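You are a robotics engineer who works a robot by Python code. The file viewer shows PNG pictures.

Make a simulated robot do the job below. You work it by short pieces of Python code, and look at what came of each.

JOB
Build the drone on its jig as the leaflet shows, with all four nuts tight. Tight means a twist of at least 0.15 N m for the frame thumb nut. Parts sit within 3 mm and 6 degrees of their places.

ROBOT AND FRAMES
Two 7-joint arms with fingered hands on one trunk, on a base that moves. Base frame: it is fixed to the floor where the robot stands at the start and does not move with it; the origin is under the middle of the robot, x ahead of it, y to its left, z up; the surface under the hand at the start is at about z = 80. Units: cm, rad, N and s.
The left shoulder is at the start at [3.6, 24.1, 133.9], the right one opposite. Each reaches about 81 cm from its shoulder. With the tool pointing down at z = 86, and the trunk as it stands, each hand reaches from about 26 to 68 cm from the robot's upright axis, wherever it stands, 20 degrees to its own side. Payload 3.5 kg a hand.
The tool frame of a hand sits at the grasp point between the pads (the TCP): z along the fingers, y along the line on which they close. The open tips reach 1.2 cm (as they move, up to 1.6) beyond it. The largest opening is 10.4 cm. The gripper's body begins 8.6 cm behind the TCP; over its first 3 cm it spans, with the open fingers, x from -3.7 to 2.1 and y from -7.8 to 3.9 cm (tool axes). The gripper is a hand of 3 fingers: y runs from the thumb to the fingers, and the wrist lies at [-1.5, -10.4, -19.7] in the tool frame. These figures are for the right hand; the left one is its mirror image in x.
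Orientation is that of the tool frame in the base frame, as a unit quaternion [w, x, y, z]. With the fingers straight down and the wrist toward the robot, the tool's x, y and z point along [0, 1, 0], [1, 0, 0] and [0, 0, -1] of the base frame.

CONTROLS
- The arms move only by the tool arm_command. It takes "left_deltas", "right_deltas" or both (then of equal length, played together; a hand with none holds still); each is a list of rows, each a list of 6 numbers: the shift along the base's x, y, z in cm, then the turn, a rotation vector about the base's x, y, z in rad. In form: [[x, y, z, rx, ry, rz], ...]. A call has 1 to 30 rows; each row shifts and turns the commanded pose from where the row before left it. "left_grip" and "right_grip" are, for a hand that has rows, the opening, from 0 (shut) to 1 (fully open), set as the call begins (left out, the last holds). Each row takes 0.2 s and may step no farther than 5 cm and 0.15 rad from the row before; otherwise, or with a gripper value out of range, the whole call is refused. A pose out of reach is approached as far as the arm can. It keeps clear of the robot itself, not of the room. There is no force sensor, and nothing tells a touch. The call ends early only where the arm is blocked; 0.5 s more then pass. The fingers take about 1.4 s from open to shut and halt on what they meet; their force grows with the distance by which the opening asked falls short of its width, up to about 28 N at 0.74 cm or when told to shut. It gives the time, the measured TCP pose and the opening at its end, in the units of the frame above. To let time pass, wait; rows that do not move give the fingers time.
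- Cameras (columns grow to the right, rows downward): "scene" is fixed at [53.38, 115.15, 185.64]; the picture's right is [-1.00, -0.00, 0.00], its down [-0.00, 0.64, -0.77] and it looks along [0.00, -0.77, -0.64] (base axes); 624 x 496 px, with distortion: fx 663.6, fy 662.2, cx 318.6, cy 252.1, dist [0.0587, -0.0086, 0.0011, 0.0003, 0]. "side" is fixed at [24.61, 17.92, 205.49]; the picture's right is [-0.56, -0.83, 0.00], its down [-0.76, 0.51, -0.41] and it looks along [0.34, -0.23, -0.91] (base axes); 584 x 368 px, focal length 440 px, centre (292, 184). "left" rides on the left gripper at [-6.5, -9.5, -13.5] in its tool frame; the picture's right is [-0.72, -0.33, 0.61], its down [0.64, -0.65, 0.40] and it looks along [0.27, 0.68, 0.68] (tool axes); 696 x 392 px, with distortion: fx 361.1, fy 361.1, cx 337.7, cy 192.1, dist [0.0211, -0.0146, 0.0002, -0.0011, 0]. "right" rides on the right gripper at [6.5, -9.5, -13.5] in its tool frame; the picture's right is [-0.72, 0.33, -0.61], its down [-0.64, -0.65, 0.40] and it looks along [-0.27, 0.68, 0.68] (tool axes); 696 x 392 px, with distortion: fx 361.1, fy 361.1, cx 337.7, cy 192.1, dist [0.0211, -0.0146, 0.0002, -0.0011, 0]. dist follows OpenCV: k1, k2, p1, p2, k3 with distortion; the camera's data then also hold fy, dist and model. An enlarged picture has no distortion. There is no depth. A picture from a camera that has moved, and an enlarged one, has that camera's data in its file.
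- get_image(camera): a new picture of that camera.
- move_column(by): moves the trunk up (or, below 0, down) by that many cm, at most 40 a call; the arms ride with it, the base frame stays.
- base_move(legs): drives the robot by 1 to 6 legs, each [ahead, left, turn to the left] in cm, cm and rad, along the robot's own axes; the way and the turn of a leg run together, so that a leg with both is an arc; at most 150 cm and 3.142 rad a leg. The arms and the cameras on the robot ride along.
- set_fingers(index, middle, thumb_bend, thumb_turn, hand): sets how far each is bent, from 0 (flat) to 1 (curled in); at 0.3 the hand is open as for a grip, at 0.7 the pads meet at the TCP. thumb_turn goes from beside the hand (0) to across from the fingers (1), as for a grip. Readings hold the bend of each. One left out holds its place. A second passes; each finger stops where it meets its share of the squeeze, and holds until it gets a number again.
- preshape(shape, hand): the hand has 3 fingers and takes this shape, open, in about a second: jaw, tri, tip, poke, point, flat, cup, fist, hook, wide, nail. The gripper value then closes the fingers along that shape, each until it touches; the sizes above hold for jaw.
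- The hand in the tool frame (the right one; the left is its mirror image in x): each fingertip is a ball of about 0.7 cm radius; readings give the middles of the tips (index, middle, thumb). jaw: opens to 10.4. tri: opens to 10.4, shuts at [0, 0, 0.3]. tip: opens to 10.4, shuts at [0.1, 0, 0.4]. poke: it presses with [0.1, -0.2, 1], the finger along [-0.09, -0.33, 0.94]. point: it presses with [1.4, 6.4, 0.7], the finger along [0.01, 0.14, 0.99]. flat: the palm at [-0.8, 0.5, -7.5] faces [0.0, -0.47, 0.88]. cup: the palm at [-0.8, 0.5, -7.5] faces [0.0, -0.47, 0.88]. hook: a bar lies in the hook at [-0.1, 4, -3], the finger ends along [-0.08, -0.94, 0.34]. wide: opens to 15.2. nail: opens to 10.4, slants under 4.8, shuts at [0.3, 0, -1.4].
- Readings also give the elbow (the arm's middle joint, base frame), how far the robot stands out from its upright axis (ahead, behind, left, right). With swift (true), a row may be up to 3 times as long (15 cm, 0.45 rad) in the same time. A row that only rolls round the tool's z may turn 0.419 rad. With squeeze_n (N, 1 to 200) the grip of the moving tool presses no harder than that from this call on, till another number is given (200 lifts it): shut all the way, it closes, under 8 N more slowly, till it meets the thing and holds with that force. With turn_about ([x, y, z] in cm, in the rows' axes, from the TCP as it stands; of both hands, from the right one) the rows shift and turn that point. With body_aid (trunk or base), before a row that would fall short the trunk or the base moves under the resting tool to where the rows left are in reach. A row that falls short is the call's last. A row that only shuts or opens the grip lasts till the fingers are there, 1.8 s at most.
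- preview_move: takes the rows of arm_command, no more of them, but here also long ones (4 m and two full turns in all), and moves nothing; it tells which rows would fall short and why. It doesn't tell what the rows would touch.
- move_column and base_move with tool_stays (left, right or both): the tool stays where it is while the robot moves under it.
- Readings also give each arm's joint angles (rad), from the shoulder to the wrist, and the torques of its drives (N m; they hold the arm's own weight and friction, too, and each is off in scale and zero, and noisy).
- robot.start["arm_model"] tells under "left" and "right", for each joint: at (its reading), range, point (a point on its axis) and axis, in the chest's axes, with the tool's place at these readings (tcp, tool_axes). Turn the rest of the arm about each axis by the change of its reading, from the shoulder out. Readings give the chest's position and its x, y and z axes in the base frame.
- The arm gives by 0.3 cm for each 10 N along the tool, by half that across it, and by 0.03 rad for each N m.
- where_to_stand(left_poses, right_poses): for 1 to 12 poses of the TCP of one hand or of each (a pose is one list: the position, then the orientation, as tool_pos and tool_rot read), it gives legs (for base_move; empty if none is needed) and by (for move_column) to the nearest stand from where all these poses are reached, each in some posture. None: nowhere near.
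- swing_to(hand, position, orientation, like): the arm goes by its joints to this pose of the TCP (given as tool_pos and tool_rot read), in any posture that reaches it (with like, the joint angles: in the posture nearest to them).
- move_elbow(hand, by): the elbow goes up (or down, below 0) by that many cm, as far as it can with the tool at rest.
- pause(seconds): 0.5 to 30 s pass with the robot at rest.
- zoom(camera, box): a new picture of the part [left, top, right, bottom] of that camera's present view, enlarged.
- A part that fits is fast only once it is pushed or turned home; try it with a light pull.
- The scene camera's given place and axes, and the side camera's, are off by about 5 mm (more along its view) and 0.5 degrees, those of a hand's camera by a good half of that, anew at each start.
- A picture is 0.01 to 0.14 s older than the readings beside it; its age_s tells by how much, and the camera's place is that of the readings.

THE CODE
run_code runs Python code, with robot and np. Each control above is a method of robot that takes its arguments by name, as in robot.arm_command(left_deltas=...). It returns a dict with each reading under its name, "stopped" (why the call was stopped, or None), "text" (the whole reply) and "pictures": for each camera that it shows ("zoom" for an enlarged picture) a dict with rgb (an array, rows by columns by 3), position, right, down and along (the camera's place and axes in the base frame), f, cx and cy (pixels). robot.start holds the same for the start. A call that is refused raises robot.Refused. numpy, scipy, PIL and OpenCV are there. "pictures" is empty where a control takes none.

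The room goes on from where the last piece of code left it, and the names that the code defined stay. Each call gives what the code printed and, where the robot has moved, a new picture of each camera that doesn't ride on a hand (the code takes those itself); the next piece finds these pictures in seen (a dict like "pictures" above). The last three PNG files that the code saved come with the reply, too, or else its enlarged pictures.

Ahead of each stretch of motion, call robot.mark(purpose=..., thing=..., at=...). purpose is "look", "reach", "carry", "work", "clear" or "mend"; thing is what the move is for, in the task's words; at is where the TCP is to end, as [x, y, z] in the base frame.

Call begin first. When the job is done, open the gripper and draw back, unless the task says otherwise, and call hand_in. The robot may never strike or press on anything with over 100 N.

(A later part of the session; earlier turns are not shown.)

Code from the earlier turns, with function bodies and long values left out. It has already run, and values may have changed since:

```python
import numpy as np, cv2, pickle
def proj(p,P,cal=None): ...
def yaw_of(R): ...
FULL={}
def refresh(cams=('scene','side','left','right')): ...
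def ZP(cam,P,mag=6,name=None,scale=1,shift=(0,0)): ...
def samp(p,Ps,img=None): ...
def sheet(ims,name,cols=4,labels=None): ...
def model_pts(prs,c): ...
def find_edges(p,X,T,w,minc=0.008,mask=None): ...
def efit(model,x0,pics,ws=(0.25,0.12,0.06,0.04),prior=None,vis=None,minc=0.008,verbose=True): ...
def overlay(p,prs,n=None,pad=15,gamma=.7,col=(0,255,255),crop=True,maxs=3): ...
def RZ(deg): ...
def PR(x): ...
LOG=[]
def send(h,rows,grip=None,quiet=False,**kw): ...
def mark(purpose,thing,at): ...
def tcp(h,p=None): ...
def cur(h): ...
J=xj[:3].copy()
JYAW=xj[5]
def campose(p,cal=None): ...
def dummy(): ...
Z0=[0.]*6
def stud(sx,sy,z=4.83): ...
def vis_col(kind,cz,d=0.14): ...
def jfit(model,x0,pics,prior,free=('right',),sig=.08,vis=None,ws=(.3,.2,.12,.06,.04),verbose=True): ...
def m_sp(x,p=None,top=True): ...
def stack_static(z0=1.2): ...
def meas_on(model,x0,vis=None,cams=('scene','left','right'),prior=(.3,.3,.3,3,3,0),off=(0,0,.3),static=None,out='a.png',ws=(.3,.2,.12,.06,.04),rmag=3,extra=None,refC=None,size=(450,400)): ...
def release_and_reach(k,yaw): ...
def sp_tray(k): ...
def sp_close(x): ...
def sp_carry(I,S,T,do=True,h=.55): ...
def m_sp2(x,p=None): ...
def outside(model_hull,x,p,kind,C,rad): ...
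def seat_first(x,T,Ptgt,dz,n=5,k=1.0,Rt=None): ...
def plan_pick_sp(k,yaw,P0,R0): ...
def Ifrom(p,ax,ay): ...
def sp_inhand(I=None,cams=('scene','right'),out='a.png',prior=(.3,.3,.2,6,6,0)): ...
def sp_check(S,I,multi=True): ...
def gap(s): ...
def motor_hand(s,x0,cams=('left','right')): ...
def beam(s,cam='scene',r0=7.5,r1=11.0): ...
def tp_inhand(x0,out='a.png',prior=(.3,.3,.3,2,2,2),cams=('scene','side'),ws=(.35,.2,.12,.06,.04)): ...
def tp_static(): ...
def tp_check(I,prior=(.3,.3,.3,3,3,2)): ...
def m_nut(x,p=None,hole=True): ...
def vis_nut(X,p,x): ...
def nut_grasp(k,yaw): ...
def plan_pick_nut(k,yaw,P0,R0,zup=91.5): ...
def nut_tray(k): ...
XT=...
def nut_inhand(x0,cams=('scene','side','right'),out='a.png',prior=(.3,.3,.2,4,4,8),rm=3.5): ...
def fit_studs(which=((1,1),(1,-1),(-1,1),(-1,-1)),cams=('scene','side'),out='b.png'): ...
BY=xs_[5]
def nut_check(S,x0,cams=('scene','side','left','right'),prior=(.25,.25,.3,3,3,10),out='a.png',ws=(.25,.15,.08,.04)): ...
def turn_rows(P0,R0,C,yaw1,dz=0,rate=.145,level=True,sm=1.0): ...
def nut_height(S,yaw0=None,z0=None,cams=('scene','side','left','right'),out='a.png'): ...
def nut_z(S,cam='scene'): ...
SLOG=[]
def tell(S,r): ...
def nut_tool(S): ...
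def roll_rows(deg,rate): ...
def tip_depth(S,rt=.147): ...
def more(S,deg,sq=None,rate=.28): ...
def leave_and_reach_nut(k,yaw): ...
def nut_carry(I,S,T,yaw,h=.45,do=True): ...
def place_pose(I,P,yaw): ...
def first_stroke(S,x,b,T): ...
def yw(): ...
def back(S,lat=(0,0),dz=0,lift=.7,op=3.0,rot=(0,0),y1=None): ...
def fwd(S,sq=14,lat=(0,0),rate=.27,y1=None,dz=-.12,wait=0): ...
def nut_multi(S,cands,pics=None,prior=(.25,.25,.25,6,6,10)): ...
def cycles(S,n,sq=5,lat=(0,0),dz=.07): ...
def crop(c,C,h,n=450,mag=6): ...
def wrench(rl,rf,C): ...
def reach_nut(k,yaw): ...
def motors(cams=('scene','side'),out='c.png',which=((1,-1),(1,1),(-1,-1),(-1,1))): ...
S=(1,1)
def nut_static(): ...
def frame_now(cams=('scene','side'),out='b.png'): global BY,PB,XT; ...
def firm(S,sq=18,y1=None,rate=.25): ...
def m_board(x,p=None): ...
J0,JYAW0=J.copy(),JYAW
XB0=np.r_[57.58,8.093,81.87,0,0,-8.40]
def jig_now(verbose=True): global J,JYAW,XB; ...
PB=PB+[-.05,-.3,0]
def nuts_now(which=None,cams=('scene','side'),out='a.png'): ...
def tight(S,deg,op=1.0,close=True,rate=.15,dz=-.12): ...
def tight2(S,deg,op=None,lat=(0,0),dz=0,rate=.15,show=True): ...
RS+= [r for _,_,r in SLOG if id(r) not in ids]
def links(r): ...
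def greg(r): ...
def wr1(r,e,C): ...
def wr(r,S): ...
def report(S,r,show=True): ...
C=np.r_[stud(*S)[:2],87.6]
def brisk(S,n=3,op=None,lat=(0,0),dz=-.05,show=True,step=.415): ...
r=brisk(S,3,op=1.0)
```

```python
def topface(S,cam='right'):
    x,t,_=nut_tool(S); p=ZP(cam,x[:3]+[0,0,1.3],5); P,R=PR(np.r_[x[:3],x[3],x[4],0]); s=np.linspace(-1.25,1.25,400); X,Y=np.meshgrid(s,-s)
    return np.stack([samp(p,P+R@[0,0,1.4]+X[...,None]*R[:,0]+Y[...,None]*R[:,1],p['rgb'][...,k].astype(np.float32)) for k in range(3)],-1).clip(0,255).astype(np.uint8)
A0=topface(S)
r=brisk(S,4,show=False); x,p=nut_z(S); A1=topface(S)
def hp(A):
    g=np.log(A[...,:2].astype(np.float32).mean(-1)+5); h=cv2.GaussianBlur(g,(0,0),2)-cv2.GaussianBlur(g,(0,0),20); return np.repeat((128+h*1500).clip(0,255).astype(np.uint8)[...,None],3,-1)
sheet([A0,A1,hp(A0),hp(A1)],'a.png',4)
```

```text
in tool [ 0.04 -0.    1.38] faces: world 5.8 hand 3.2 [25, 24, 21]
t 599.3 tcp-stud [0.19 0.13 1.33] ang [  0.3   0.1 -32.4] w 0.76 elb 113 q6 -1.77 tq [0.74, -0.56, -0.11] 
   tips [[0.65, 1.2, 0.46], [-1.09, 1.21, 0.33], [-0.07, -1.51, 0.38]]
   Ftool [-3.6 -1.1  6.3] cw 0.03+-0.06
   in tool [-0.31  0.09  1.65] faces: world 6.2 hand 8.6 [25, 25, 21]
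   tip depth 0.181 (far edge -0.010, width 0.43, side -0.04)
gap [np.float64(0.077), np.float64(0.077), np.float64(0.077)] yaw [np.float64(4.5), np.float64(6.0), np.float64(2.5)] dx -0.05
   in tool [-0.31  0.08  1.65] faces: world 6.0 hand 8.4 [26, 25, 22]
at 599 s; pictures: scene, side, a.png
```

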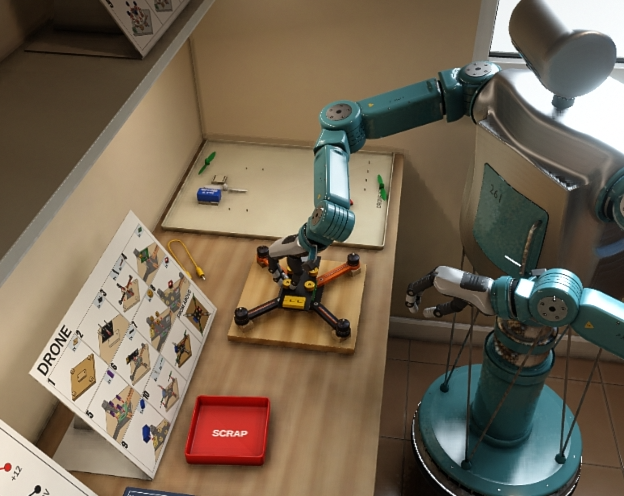

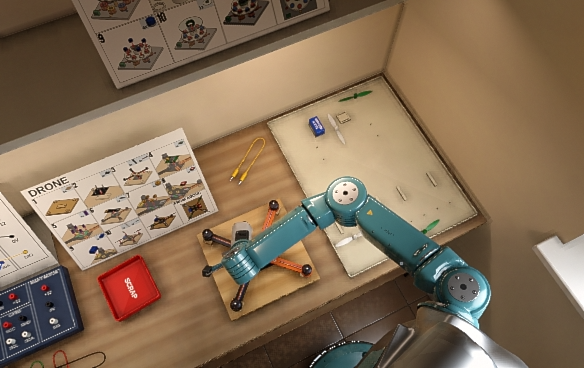

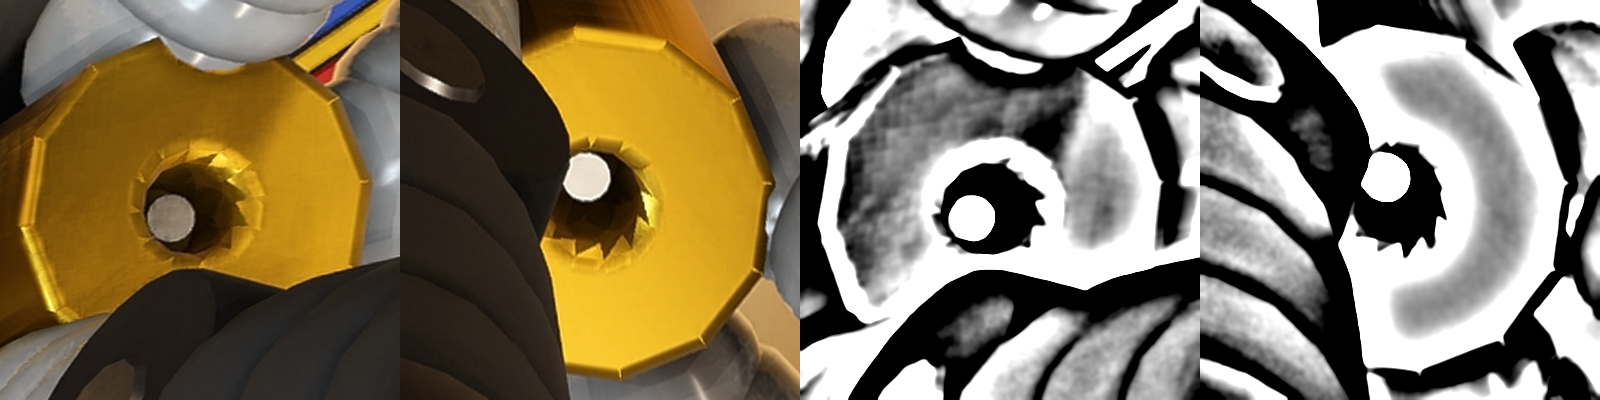

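```python
for r in RS:
    if 150<r['time_s']<345 :
        ft=np.array(r['right_fingertips']); P=r['right_tool_pos']
        if r['right_width']<2.5: print(r['time_s'],np.round(P,1),'w',r['right_width'],ft[:,1].round(2),r['right_shape'])
print(LOG[-1][0], [l[0] for l in LOG[100:110]])
dummy()
```

```text
150.2 [ 38.6 -26.1  82.6] w 2.2 [ 1.45  1.77 -1.97] jaw
151.9 [ 38.4 -26.1  85.5] w 2.1 [ 1.45  1.77 -1.97] jaw
157.5 [48.2 20.  91.3] w 2.01 [ 1.45  1.76 -1.89] jaw
158.4 [48.3 20.  90.8] w 2.01 [ 1.45  1.72 -1.89] jaw
159.5 [48.2 20.2 89.9] w 2.01 [ 1.45  1.72 -1.89] jaw
161.2 [48.1 20.3 86.8] w 2.01 [ 1.45  1.72 -1.89] jaw
162.7 [48.  20.  85.6] w 2.09 [ 1.45  1.76 -1.94] jaw
174.2 [ 62.1 -44.5  81.8] w 2.03 [ 1.65  1.73 -2.  ] jaw
175.7 [ 62.2 -44.6  83.8] w 1.97 [ 1.65  1.73 -2.  ] jaw
179.7 [57.8  8.2 90.8] w 1.99 [ 1.65  1.73 -1.99] jaw
180.6 [57.8  8.1 90.2] w 1.99 [ 1.65  1.73 -2.05] jaw
181.7 [57.6  8.2 89.4] w 1.99 [ 1.65  1.73 -2.05] jaw
183.8 [57.6  8.2 86. ] w 2.01 [ 1.65  1.73 -2.05] jaw
189.4 [ 69.5 -16.6  84.8] w 2.45 [ 1.78  1.87 -1.86] jaw
190.5 [ 69.1 -16.7  82.4] w 2.45 [ 1.78  1.87 -1.86] jaw
192.1 [ 69.1 -16.7  82.4] w 0.72 [ 1.    0.69 -1.27] jaw
193.4 [ 69.  -16.5  85.2] w 0.72 [ 1.    0.69 -1.27] jaw
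196.1 [59.6  5.6 91. ] w 0.72 [ 1.    0.55 -1.27] jaw
197.5 [59.6  5.4 89.8] w 0.72 [ 1.    0.55 -1.27] jaw
198.9 [59.6  5.4 86.7] w 0.71 [ 1.    0.55 -1.15] jaw
200.2 [59.6  5.4 86.7] w 2.26 [ 1.99  1.78 -1.86] jaw
204.1 [ 56.4 -38.8  82.4] w 2.31 [ 1.99  1.78 -1.86] jaw
205.9 [ 56.4 -38.8  82.4] w 0.43 [ 0.77  0.98 -0.99] jaw
209.4 [54.5  6.5 90.8] w 0.2 [ 0.72  0.96 -0.93] jaw
211.0 [54.4  6.4 89.7] w 0.17 [ 0.56  0.98 -0.93] jaw
212.1 [54.6  6.4 87. ] w 0.22 [ 0.56  0.98 -0.97] jaw
213.5 [54.6  6.3 87. ] w 2.25 [ 1.84  1.89 -2.  ] jaw
218.2 [ 53.8 -47.1  82.4] w 2.23 [ 1.84  1.89 -2.  ] jaw
218.8 [ 54.  -47.   82.3] w 2.23 [ 1.84  1.89 -2.  ] jaw
220.6 [ 54.  -47.   82.3] w 0.17 [ 1.11  0.91 -0.77] jaw
224.7 [59.9 10.1 90.8] w 0.34 [ 1.11  0.91 -0.77] jaw
226.0 [60.  10.  89.8] w 0.34 [ 1.11  0.91 -0.77] jaw
227.2 [60.  10.1 87. ] w 0.23 [ 0.93  0.86 -0.74] jaw
228.8 [59.9 10.4 87. ] w 2.38 [ 1.8   1.86 -1.9 ] jaw
233.5 [ 76.6 -30.8  82.4] w 2.29 [ 1.8   1.86 -1.9 ] jaw
234.2 [ 76.  -30.6  82.4] w 2.29 [ 1.8   1.86 -1.9 ] jaw
235.8 [ 76.  -30.6  82.4] w 0.14 [ 1.    0.55 -1.  ] jaw
240.3 [55.4 10.8 90.9] w 0.24 [ 1.05  0.55 -1.11] jaw
241.7 [55.6 10.8 89.8] w 0.24 [ 1.02  0.58 -1.13] jaw
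242.9 [55.4 11.  86.8] w 0.11 [ 0.86  0.58 -1.02] jaw
244.3 [55.4 11.  86.8] w 2.38 [ 1.94  1.89 -1.88] jaw
246.6 [66.1 19.  85.8] w 2.4 [ 1.94  1.89 -1.88] jaw
247.6 [66.5 18.6 85.7] w 2.41 [ 1.94  1.89 -1.88] jaw
278.3 [ 58.4 -17.6  81.5] w 1.53 [ 1.34  1.21 -1.72] jaw
281.0 [59.6  5.3 90.2] w 1.54 [ 1.4   1.21 -1.72] jaw
282.5 [59.4  5.7 89.3] w 1.53 [ 1.4   1.17 -1.65] jaw
283.2 [59.6  5.6 89.2] w 1.39 [ 1.34  1.21 -1.61] jaw
284.1 [59.5  5.5 88.8] w 1.38 [ 1.34  1.21 -1.61] jaw
285.0 [59.7  5.5 88.6] w 1.36 [ 1.34  1.21 -1.61] jaw
287.7 [59.5  5.5 88.5] w 1.36 [ 1.37  1.06 -1.61] jaw
293.6 [59.6  5.5 88.4] w 1.17 [ 1.34  1.   -1.59] jaw
300.4 [59.5  5.6 88.7] w 1.15 [ 1.42  1.34 -1.46] jaw
300.4 [59.5  5.6 88.7] w 1.15 [ 1.42  1.34 -1.46] jaw
307.1 [59.6  5.5 88.7] w 1.43 [ 1.53  1.02 -1.63] jaw
307.1 [59.6  5.5 88.7] w 1.43 [ 1.53  1.02 -1.63] jaw
314.4 [59.6  5.5 88.6] w 1.47 [ 1.33  1.29 -1.44] jaw
314.4 [59.6  5.5 88.6] w 1.47 [ 1.33  1.29 -1.44] jaw
321.2 [59.6  5.5 88.6] w 1.39 [ 1.42  1.03 -1.5 ] jaw
321.2 [59.6  5.5 88.6] w 1.39 [ 1.42  1.03 -1.5 ] jaw
328.2 [59.6  5.5 88.4] w 1.56 [ 1.31  1.33 -1.49] jaw
328.2 [59.6  5.5 88.4] w 1.56 [ 1.31  1.33 -1.49] jaw
335.2 [59.6  5.4 88.4] w 1.34 [ 1.28  1.22 -1.68] jaw
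335.2 [59.6  5.4 88.4] w 1.34 [ 1.28  1.22 -1.68] jaw
340.8 [59.6  5.5 88.4] w 1.19 [ 1.45  1.14 -1.71] jaw
340.8 [59.6  5.5 88.4] w 1.19 [ 1.45  1.14 -1.71] jaw
342.7 [59.3  5.3 88.3] w 1.14 [ 1.45  1.06 -1.76] jaw
342.7 [59.3  5.3 88.3] w 1.14 [ 1.45  1.06 -1.76] jaw
arm ['arm', 'arm', 'arm', 'arm', 'arm', 'arm', 'arm', 'arm', 'arm', 'arm']
at 599 s; pictures: z.png
```

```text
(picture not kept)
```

```python
r=back(S,dz=.0,y1=60); report(S,r,show=False); A0=topface(S); x,p=nut_z(S); dummy()
```

```text
t 601.5 tcp-stud [-0.09 -0.08  1.25] ang [-0.3  0.1 60.3] w 2.87 elb 117 q6 -0.66 tq [-0.03, 0.23, 0.03] 
   tips [[0.6, 2.27, 0.39], [-1.11, 2.23, 0.33], [0.08, -2.29, 0.28]]
   Ftool [-0.4 -0.5  2.3] cw 0.02+-0.06
   in tool [ 0.06 -0.04  1.27] faces: world 7.7 hand 7.4 [32, 33, 31]
   tip depth 0.255 (far edge -0.075, width 0.30, side -0.02)
   in tool [ 0.06 -0.04  1.27] faces: world 7.6 hand 7.3 [33, 34, 29]
gap [np.float64(0.115), np.float64(0.107), np.float64(0.109)] yaw [np.float64(9.3), np.float64(9.9), np.float64(8.7)] dx -0.02
at 602 s; pictures: scene, side, z.png
```

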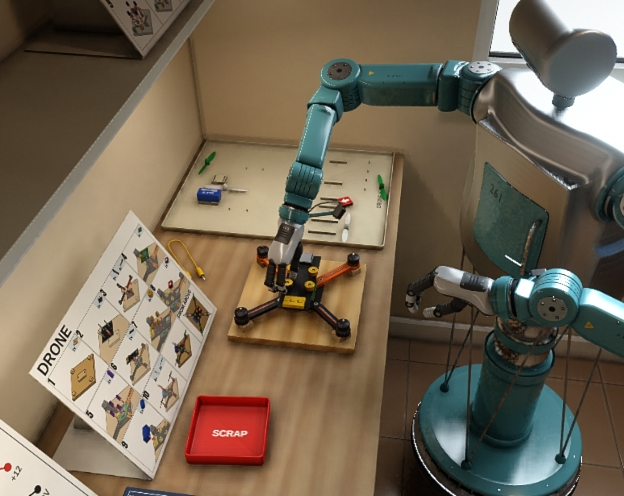

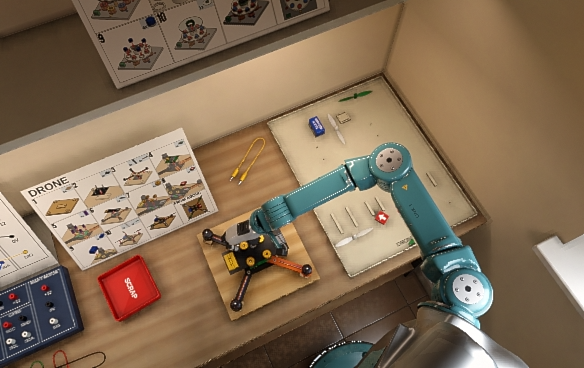

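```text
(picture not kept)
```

```python
r=brisk(S,2,op=.3,lat=(.06,0),dz=0); A1=topface(S)
```

```text
t 603.1 tcp-stud [-0.14 -0.12  1.34] ang [-0.2  0.3 12.4] w 0.58 elb 113 q6 -1.34 tq [-0.79, -0.07, 0.03] 
   tips [[0.8, 0.98, 0.4], [-1.08, 0.81, 0.23], [-0.31, -1.07, 0.16]]
   Ftool [-0.6  2.9  2.9] cw -0.02+-0.06
   in tool [0.13 0.08 1.4 ] faces: world 18.6 hand 6.2 [11, 14, 15]
   tip depth 0.026 (far edge 0.125, width 0.30, side -0.05)
   in tool [0.19 0.04 1.31] faces: world 16.0 hand 3.8 [17, 22, 21]
at 604 s; pictures: scene, side, a.png
```

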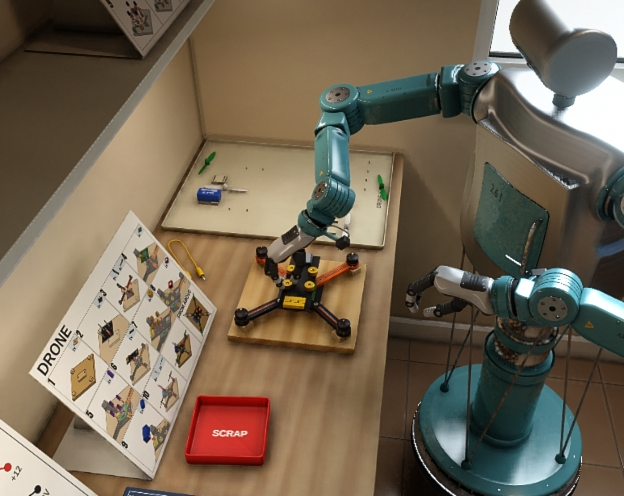

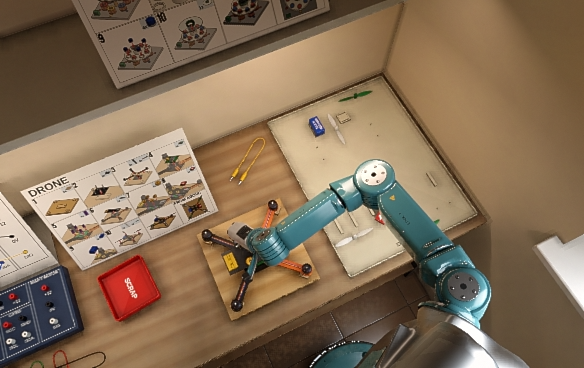

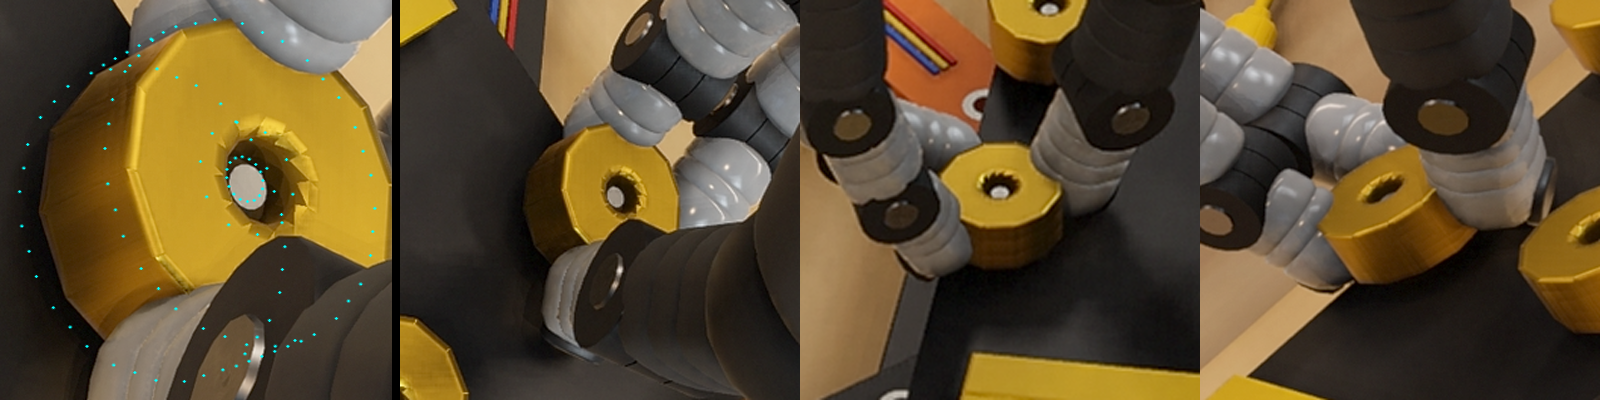

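```python
rl=r
r=send('right',[Z0],grip=3.0/10.4,quiet=True); SLOG.append(('open',S,r)); wrench(rl,r,np.r_[stud(*S)[:2],88.05]); report(S,r,show=False); A1=topface(S); x,p=nut_z(S)
sheet([A0,A1,hp(A0),hp(A1)],'a.png',4)
```

```text
dtau [ 0.83  0.29  0.14 -0.91 -0.47 -0.12  0.05] F [ 2.5  0.3 -0.3] twist cw 0.054 +- 0.073 res [ 0.4 -0.8 -0.4 -0.2 -0.  -0.3 -0. ]
t 605.2 tcp-stud [-0.03 -0.06  1.19] ang [-0.2  0.5 12.4] w 2.97 elb 113 q6 -1.34 tq [-0.32, 0.05, -0.02] 
   tips [[0.61, 2.24, 0.4], [-1.2, 2.31, 0.32], [-0.01, -2.22, 0.31]]
   Ftool [-0.2  0.4  2.7] cw -0.07+-0.06
   in tool [ 0.01 -0.01  1.23] faces: world 17.4 hand 5.0 [34, 35, 35]
   tip depth 0.243 (far edge -0.065, width 0.30, side -0.01)
   in tool [ 0.01 -0.01  1.23] faces: world 17.4 hand 5.0 [33, 34, 34]
gap [np.float64(-0.03), np.float64(-0.021), np.float64(-0.023)] yaw [np.float64(16.0), np.float64(17.1), np.float64(18.2)] dx -0.01
at 605 s; pictures: scene, side, a.png
```

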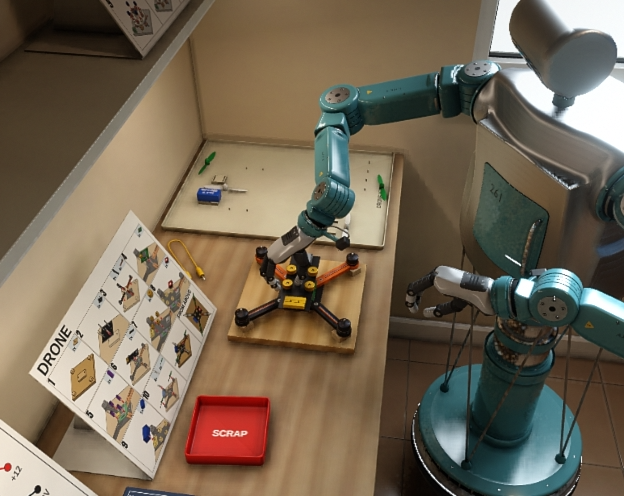

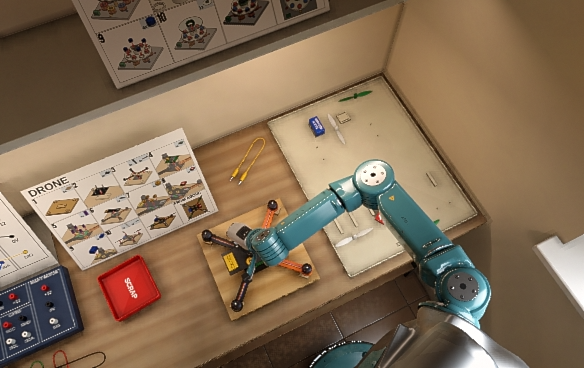

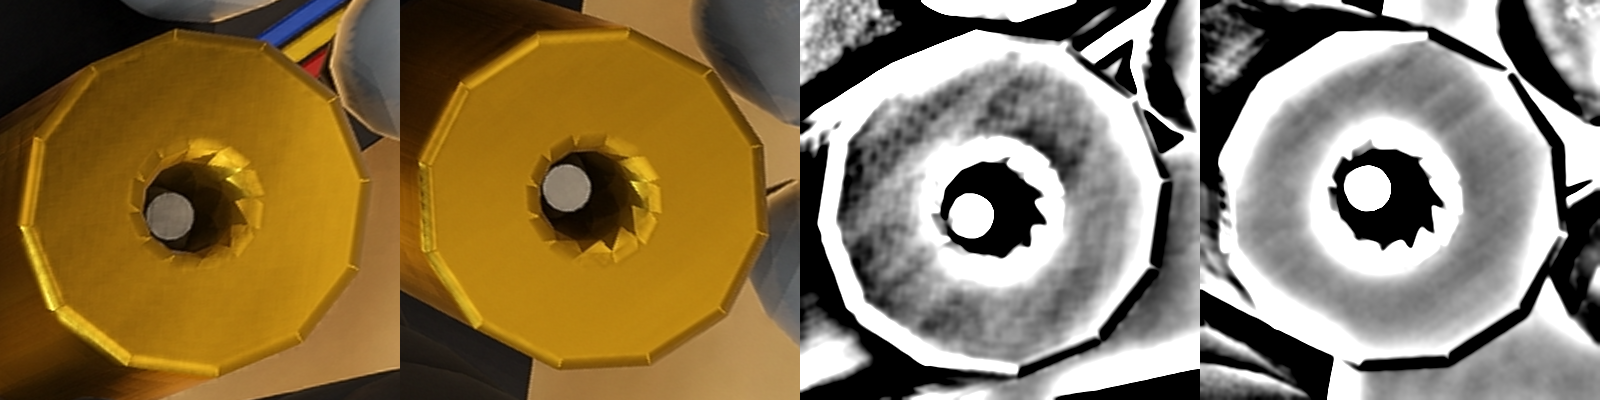

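```python
def snap(S,n=2,op=.1,lat=(0,0),dz=0,step=.415,wait=1,extra=0):
    P,R=cur('right'); l=R@np.r_[lat,0]
    rows=[[float(l[0]),float(l[1]),float(dz),0,0,0],[0,0,0.001,0,0,0]]+[Z0]*wait+[[0.,0.,0.,0.,0.,-step] for _ in range(n)]+([[0.,0.,0.,0.,0.,-extra]] if extra else [])
    rl=send('right',rows,quiet=True,grip=op/10.4,squeeze_n=200); SLOG.append(('shut',S,rl)); pz=ZP('right',np.r_[stud(*S)[:2],88.0],2.2)
    return rl
def letgo(S,rl):
    r=send('right',[Z0],grip=3.0/10.4,quiet=True); SLOG.append(('open',S,r)); tell(S,rl); print('   tips',rl['right_fingertips']); wr(rl,S); wrench(rl,r,np.r_[stud(*S)[:2],88.05]); tell(S,r); tip_depth(S); return r
refresh(('right',))
rl=snap(S,2,op=.1,lat=(.12,0),dz=.03,extra=.08); refresh(('right','left')); C=np.r_[stud(*S)[:2],88.0]; a=crop('right',C,3,400,mag=2.2); b=crop('left',C,3.5,400)
r=letgo(S,rl); A2=topface(S); sheet([a,b,A1,A2],'a.png',4)
```

```text
t 606.9 tcp-stud [-0.11  0.15  1.26] ang [  0.3   0.6 -39.5] w 0.17 elb 110 q6 -1.90 tq [-1.57, 0.17, 0.15] 
   tips [[0.8, 1.3, 0.42], [-0.97, 0.03, 0.12], [-0.32, -0.9, 0.2]]
   Ftool [4.6 5.7 4.2] cw -0.12+-0.06
dtau [ 1.62  0.96  0.27 -1.22 -1.26  0.33  0.11] F [ 6.1  0.6 -0.2] twist cw -0.103 +- 0.075 res [-0.2 -1.  -0.3 -0.4 -0.3 -0.3 -0. ]
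t 608.9 tcp-stud [-0.11  0.15  1.26] ang [  0.3   0.6 -39.5] w 3.08 elb 110 q6 -1.90 tq [-0.31, -0.16, 0.04] 
   in tool [ 0.04 -0.02  1.3 ] faces: world 18.1 hand 27.6 [9, 10, 12]
   tip depth -0.142 (far edge 0.270, width 0.46, side -0.14)
   in tool [-0.11 -0.07  1.4 ] faces: world 24.4 hand 4.0 [10, 9, 12]
at 609 s; pictures: scene, side, a.png
```

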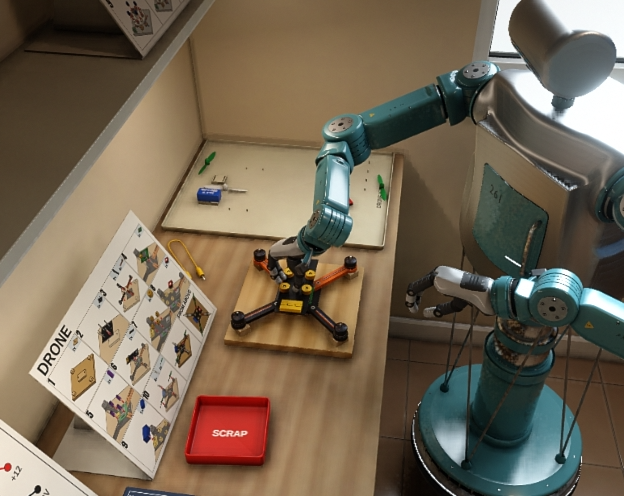

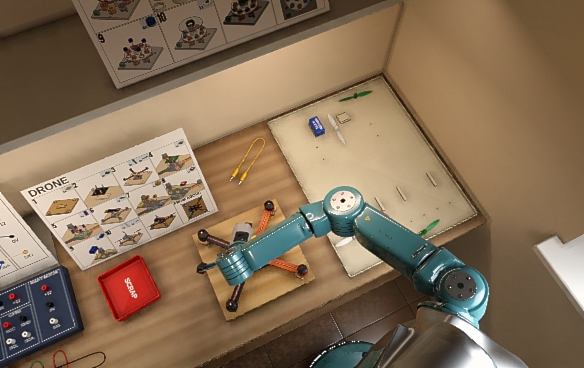

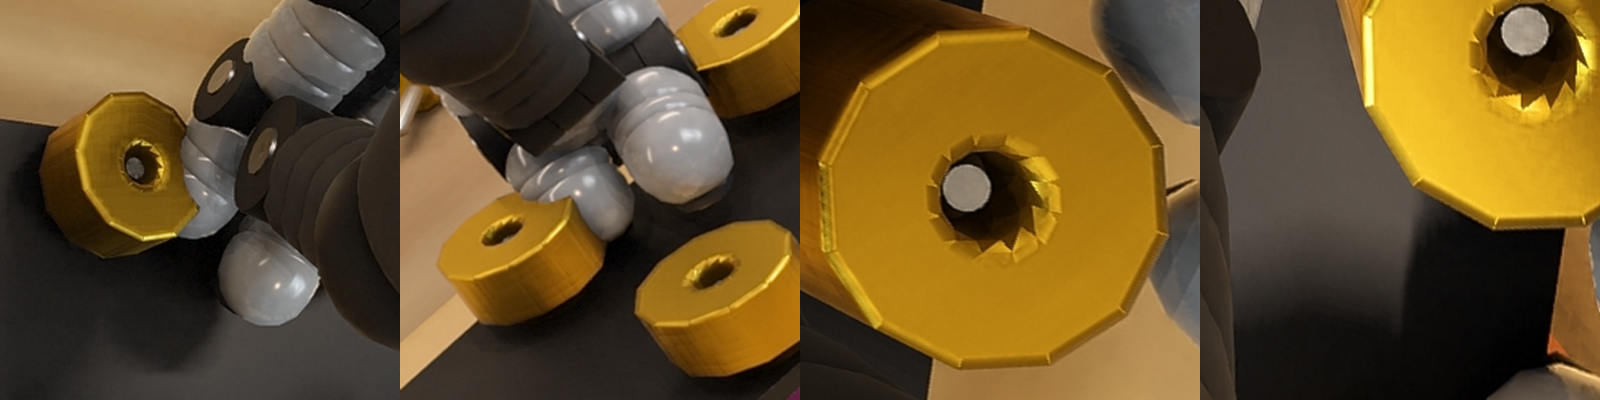

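```python
refresh()
C=np.r_[PB[:2],84]
sheet([crop('scene',C,19,800),crop('side',C,19,800)],'a.png',2)
```

```text
at 609 s; pictures: a.png
```

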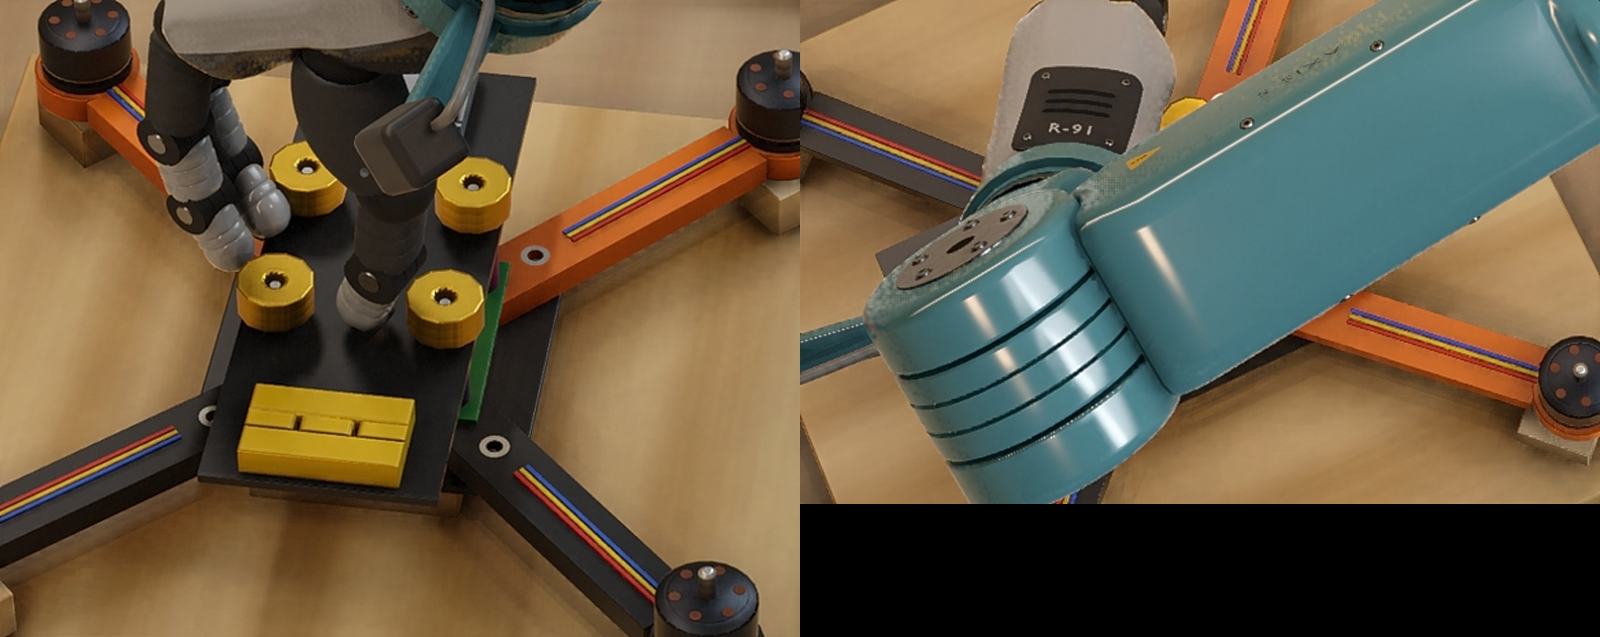

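```python
def score(model,x,pics,w=.05,s=.025,vis=None):
    sc_=0
    for p in pics:
        X,Tn=model_pts(model(x,p),campose(p)[1]); e,nn,ok,sc=find_edges(p,X,Tn,w)
        if vis is not None: ok&=vis(X,p,x)
        sc_+=np.exp(-((((proj(p,X)-e)*nn).sum(1)/sc)[ok]/s)**2).sum()
    return sc_
def rejig(d0=(0,0,0),span=((-.5,0,.5),(-.5,0,.5),(-1,0,1))):
    global J,JYAW,XB,XT,PB,BY
    refresh(('scene','side')); pics=[ZP(c,J,3) for c in('scene','side')]; cand=[]; Jo,Yo=J.copy(),JYAW
    for a in span[0]:
        for b in span[1]:
            for c in span[2]:
                x=efit(m_board,XB+[d0[0]+a,d0[1]+b,0,0,0,d0[2]+c],pics,ws=(.5,.25,.12,.06),prior=[.5,.5,0,0,0,1.5],verbose=False); cand.append((score(m_board,x,pics,.08,.04),x))
    cand.sort(key=lambda c:-c[0]); print([(round(c[0]),c[1][[0,1,5]].round(2)) for c in cand[:3]]); XB=cand[0][1]
    J=np.r_[XB[:2]+(J0[:2]-XB0[:2]),J0[2]]; JYAW=XB[5]+(JYAW0-XB0[5]); print('jig moved in all',(J-J0)[:2].round(2),round(JYAW-JYAW0,2))
    Rd=RZ(JYAW-Yo); PB=J+Rd@(PB-Jo); BY+=JYAW-Yo; XT=np.r_[J+Rd@(XT[:3]-Jo),XT[3],XT[4],XT[5]+JYAW-Yo]; return pics
pics=rejig((.6,.9,-1),((-.4,.4),(-.4,.4),(-1,1)))
print(PB,BY,XT)
sheet([overlay(p,m_board(XB,p),(700,560)) for p in pics],'a.png',2)
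o=nuts_now(cams=('scene',),out='b.png')
```

```text
[(155, array([58.12,  8.85, -8.52])), (155, array([58.12,  8.85, -8.51])), (155, array([58.12,  8.85, -8.51]))]
jig moved in all [0.54 0.75] -0.12
[58.189  8.889 83.46 ] -8.676026417525879 [58.273  8.92  87.041 -0.059  0.14  -8.565]
(1, 1) z 87.080 over plate 0.048 faces 23.0 xy [ 0.   -0.01] 40
(1, -1) z 87.101 over plate 0.062 faces 11.9 xy [-0.01  0.  ] 22
(-1, 1) z 87.096 over plate 0.053 faces 6.1 xy [-0.02 -0.03] 34
(-1, -1) z 87.080 over plate 0.030 faces 17.7 xy [ 0.   -0.01] 35
at 609 s; pictures: a.png, b.png
```

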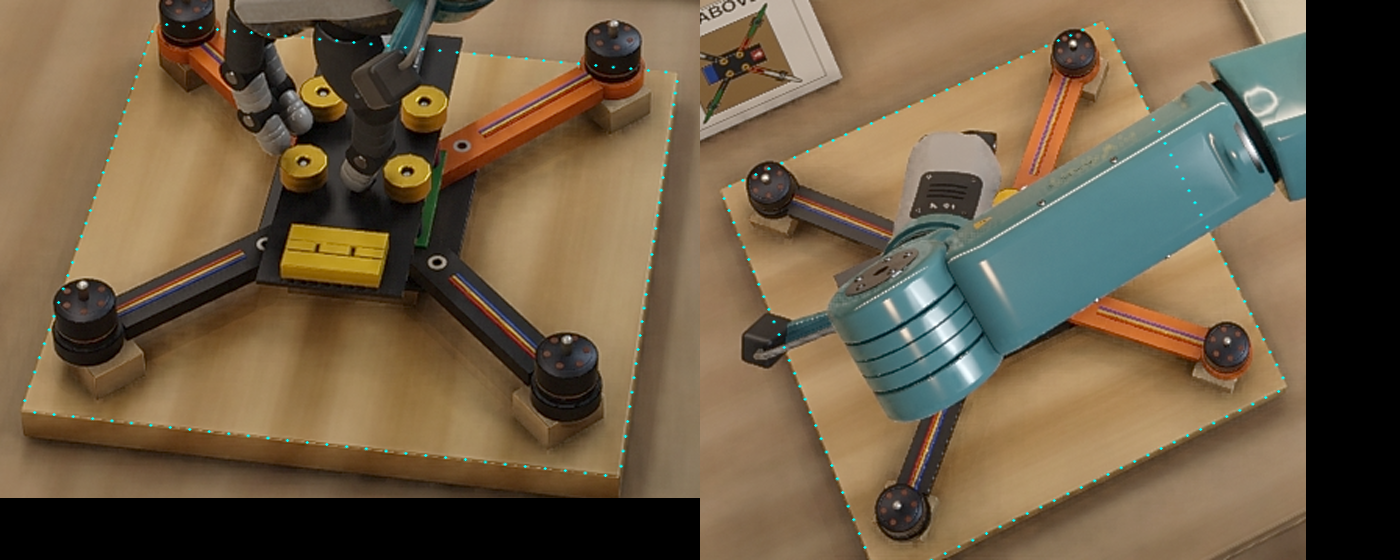

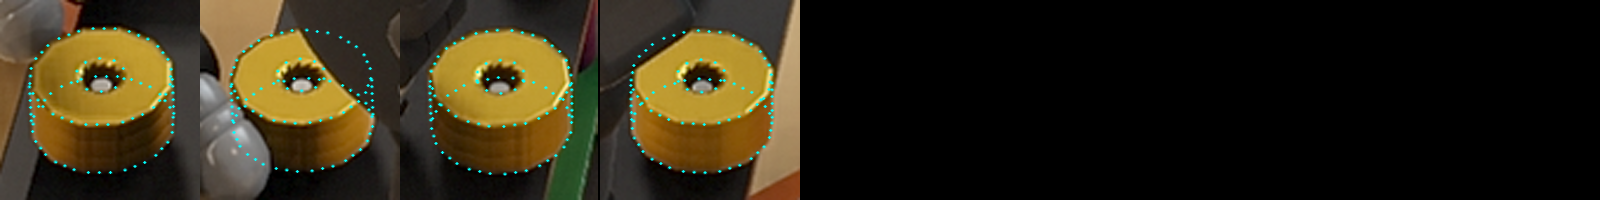

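```python
def nut_at(S,cam='right',mag=4):
    refresh((cam,)); x0=np.r_[stud(*S)[:2],87.06,0,0,0]; p=ZP(cam,x0[:3]+[0,0,.8],mag); cand=[]
    for dx in(-.2,0,.2):
      for dy in(-.2,0,.2):
        x=efit(m_nut,x0+[dx,dy,0,0,0,0],[p],ws=(.3,.15,.08),prior=(.25,.25,.15,0,0,10),vis=vis_nut,verbose=False); cand.append((score(m_nut,x,[p],.05,.02,vis_nut),x))
    x0=max(cand,key=lambda c:c[0])[1].copy(); cand=[]
    for y in(0,10,20):
        x0[5]=y; x=efit(m_nut,x0,[p],ws=(.08,.05,.03),prior=(.1,.1,.1,1,1,10),vis=vis_nut,verbose=False); cand.append((score(m_nut,x,[p],.05,.012,vis_nut),x))
    sc_,x=max(cand,key=lambda c:c[0]); print(S,cam,'xyz',x[:3].round(2),'faces world %.1f'%(x[5]%30),[(round(c[0]),round(c[1][5]%30,1)) for c in cand]); return x,p
x,p=nut_at((1,1)); ims=[overlay(p,m_nut(x),(400,400))]
def topf(x,p):
    P,R=PR(np.r_[x[:3],x[3],x[4],0]); s=np.linspace(-1.25,1.25,400); X,Y=np.meshgrid(s,-s)
    return np.stack([samp(p,P+R@[0,0,1.4]+X[...,None]*R[:,0]+Y[...,None]*R[:,1],p['rgb'][...,k].astype(np.float32)) for k in range(3)],-1).clip(0,255).astype(np.uint8)
A2=topf(x,p)
def hp2(A,k=4000):
    g=np.log(A[...,:2].astype(np.float32).mean(-1)+5); s=np.linspace(-1.25,1.25,400); X,Y=np.meshgrid(s,-s); m=((np.hypot(X,Y)>.48)&(np.hypot(X,Y)<.95)).astype(np.float32)
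    b=lambda v,sg: cv2.GaussianBlur(v*m,(0,0),sg)/(cv2.GaussianBlur(m,(0,0),sg)+1e-6)
    h=(b(g,1.5)-b(g,8))*m; return np.repeat((128+h*k).clip(0,255).astype(np.uint8)[...,None],3,-1)
sheet(ims+[A0,A1,A2,np.zeros((400,400,3),np.uint8),hp2(A0),hp2(A1,8000),hp2(A2,8000)],'a.png',4)
```

```text
(1, 1) right xyz [60.87 10.9  87.09] faces world 16.5 [(24, np.float64(27.1)), (31, np.float64(16.5)), (31, np.float64(16.6))]
at 609 s; pictures: a.png
```

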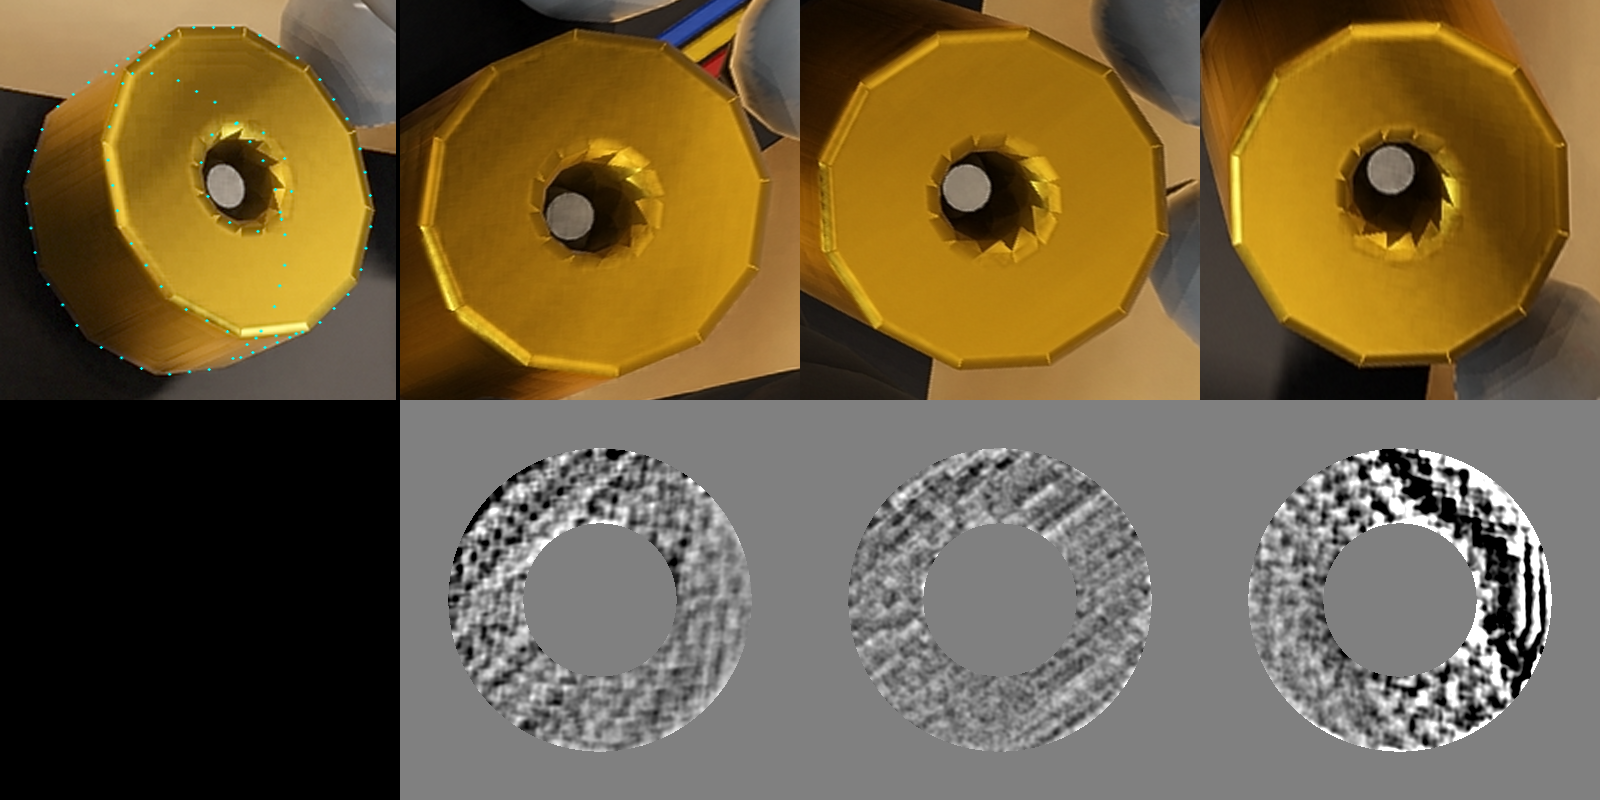

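```python
def grain(A,plot=False):
    g=np.log(A[...,:2].astype(np.float32).mean(-1)+5); n=A.shape[0]; s=np.linspace(-1.25,1.25,n); X,Y=np.meshgrid(s,-s); rr=np.hypot(X,Y); m=((rr>.5)&(rr<.93)&(A[...,0].astype(int)-A[...,2]>50)).astype(np.float32)
    b=lambda v,sg: cv2.GaussianBlur(v*m,(0,0),sg)/(cv2.GaussianBlur(m,(0,0),sg)+1e-6)
    h=(b(g,1.)-b(g,5))*m; loc=np.sqrt(b(h**2,12))+1e-5; h=h/loc*m; o=[]
    an=np.arange(0,180,2.)
    for a in an:
        d=(-X*np.sin(np.radians(a))+Y*np.cos(np.radians(a))); k=((d+1.8)/.01).astype(int); sm=np.bincount(k[m>0],h[m>0],400); c=np.bincount(k[m>0],None,400); o.append((sm**2/np.maximum(c,1)).sum()/m.sum())
    o=np.array(o); i=np.argsort(-o); pk=[]
    for k in i:
        if all(abs((an[k]-q[0]+90)%180-90)>8 for q in pk): pk.append((an[k],round(float(o[k]/np.median(o)),2)))
        if len(pk)==3: break
    return pk,np.repeat((128+h*50).clip(0,255).astype(np.uint8)[...,None],3,-1)
def topavg(x,cam='right',n=6):
    o=[]
    for k in range(n):
        p=ZP(cam,x[:3]+[0,0,1.4],6); P,R=PR(np.r_[x[:3],x[3],x[4],0]); s=np.linspace(-1.25,1.25,400); X,Y=np.meshgrid(s,-s)
        o.append(np.stack([samp(p,P+R@[0,0,1.4]+X[...,None]*R[:,0]+Y[...,None]*R[:,1],p['rgb'][...,k].astype(np.float32)) for k in range(3)],-1))
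    return np.mean(o,0),p
A3,p=topavg(x); ims=[]
for A in (A0,A1,A2,A3):
    pk,h=grain(A); print(pk); ims.append(h)
print('camera right',np.degrees(np.arctan2(p['right'][1],p['right'][0])),'down',np.degrees(np.arctan2(p['down'][1],p['down'][0])))
sheet(ims+[p['rgb']],'a.png',3)
```

```text
[(np.float64(44.0), 2.94), (np.float64(80.0), 2.78), (np.float64(54.0), 2.12)]
[(np.float64(36.0), 5.36), (np.float64(46.0), 2.12), (np.float64(26.0), 1.88)]
[(np.float64(90.0), 2.69), (np.float64(134.0), 2.29), (np.float64(120.0), 2.21)]
[(np.float64(128.0), 4.35), (np.float64(116.0), 3.33), (np.float64(140.0), 3.21)]
camera right -104.7177602380406 down -175.30472538428745
at 609 s; pictures: none, as the robot has not moved
```

View /workdir/runs/start0/a.png

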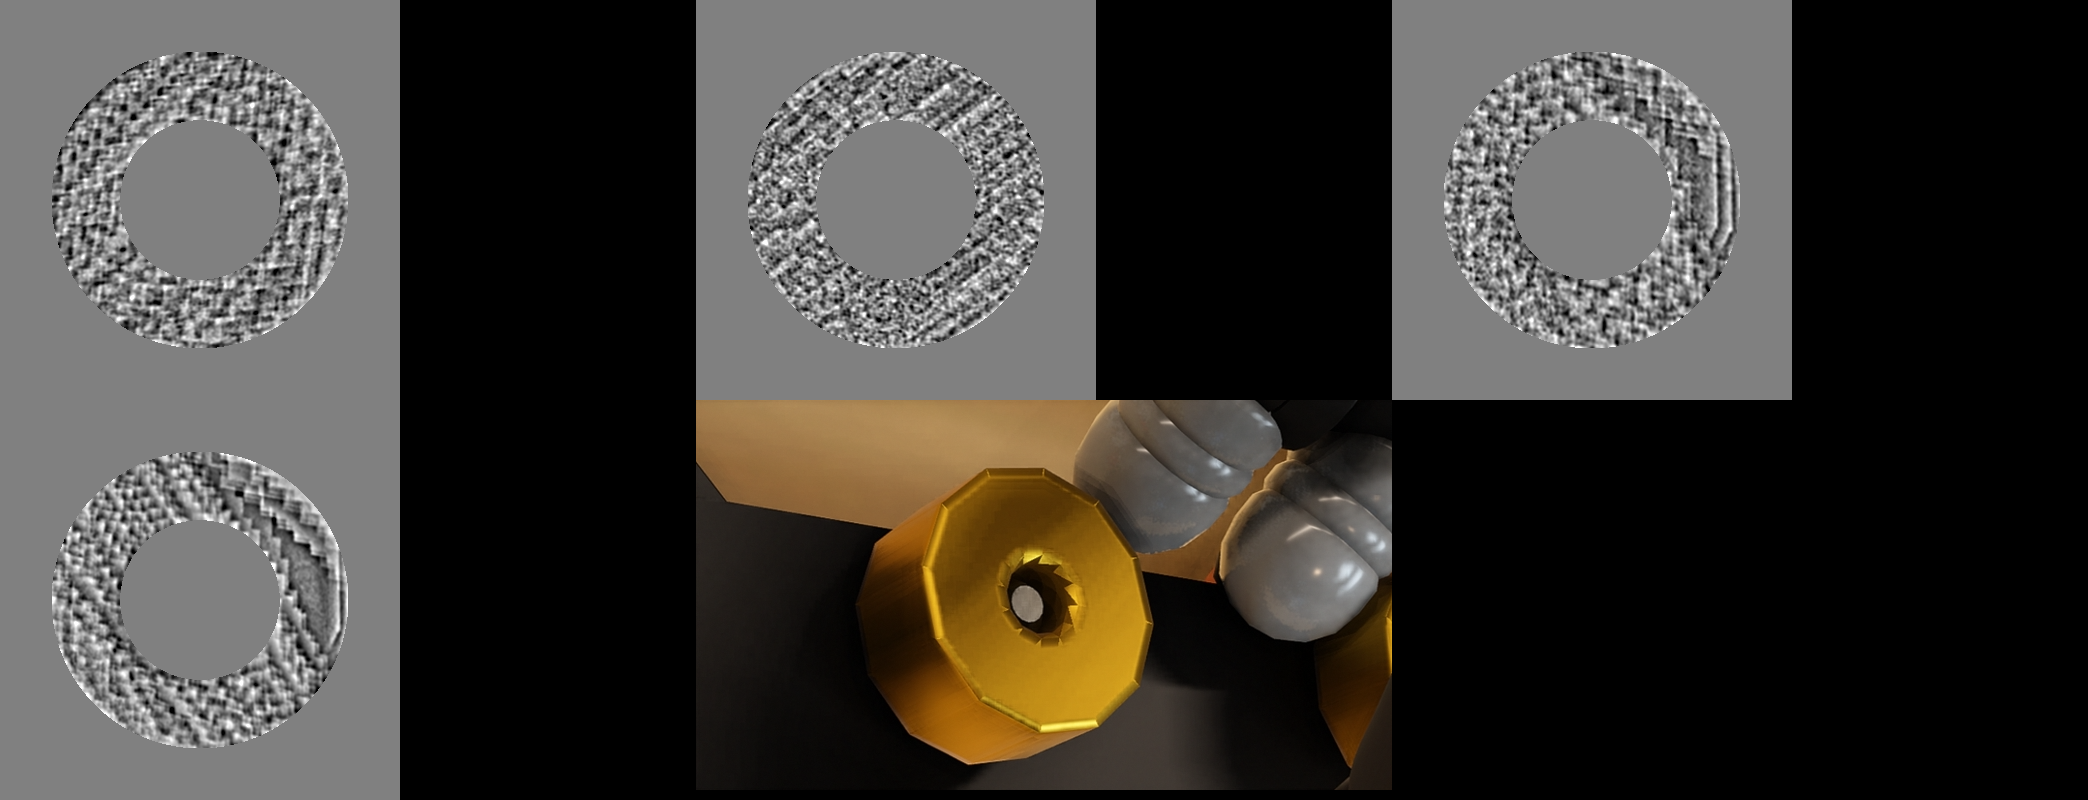

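```python
def toolx(y): a=np.radians(y); return np.array([-np.sin(a),np.cos(a),0.])
def tooly(y): a=np.radians(y); return np.array([np.cos(a),np.sin(a),0.])
def hop(S,y1,off=(-.25,0),lift=1.5,zt=1.3,op=3.0,rate=.35):
    """open hand: up, over to stud S and round to yaw y1, down again; off is where the nut is to lie in the tool frame"""
    P,R=cur('right'); T=np.r_[stud(*S)[:2],87.05+zt]-off[0]*toolx(y1)-off[1]*tooly(y1); d=T-P; dy=y1-yaw_of(R)
    rows=[[0,0,lift*.6,0,0,0],[float(d[0]*.15),float(d[1]*.15),lift*.4,0,0,0]]; rest=d*[.85,.85,0]; n=max(2,int(np.ceil(np.linalg.norm(rest)/1.6)))
    k=min(.14*n,abs(np.radians(dy)))*np.sign(dy)
    rows+=[[float(rest[0]/n),float(rest[1]/n),0,0,0,float(k/n)] for _ in range(n)]
    if abs(dy-np.degrees(k))>.5: rows+=roll_rows(dy-np.degrees(k),rate)
    return rows,d[2]-lift
S=(1,1); rows,dz=hop(S,100)
mark('mend','frame thumb nut',list(np.r_[stud(*S)[:2],88.35]))
r=send('right',rows+[[0,0,dz*.5,0,0,0]],quiet=True); SLOG.append(('open',S,r)); tell(S,r); frame_now(out=None); x,p=nut_at(S); T=tcp('right',FULL['right']); print('in tool',(T[1].T@(x[:3]-T[0])).round(2),dz)
sheet([overlay(p,m_nut(x),(400,400)),crop('scene',np.r_[stud(*S)[:2],88],5,400),crop('left',np.r_[stud(*S)[:2],88],5,400)],'a.png',3)
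```

```text
t 612.7 tcp-stud [-0.34 -0.18  2.11] ang [ -0.4  -0.4 100.1] w 2.97 elb 114 q6 -0.95 tq [0.45, 0.25, 0.09] 
fit [58.239  8.869 87.049 -0.078  0.331 -8.826] sd [0.006 0.008 0.013 0.079 0.238 0.049] ['scene 84/144', 'side 85/144']
fit [58.174  8.853 83.46   0.     0.    -8.814] sd [0.006 0.009 0.    0.    0.    0.129] ['scene 60/112', 'side 65/112']
plate [ 0.02  0.01  0.02  0.    0.   -0.34]
(1, 1) right xyz [60.9  11.02 86.73] faces world 16.8 [(27, np.float64(18.7)), (30, np.float64(16.5)), (30, np.float64(16.8))]
in tool [-0.35  0.26  2.41] -1.4487555198572295
at 613 s; pictures: scene, side, a.png
```

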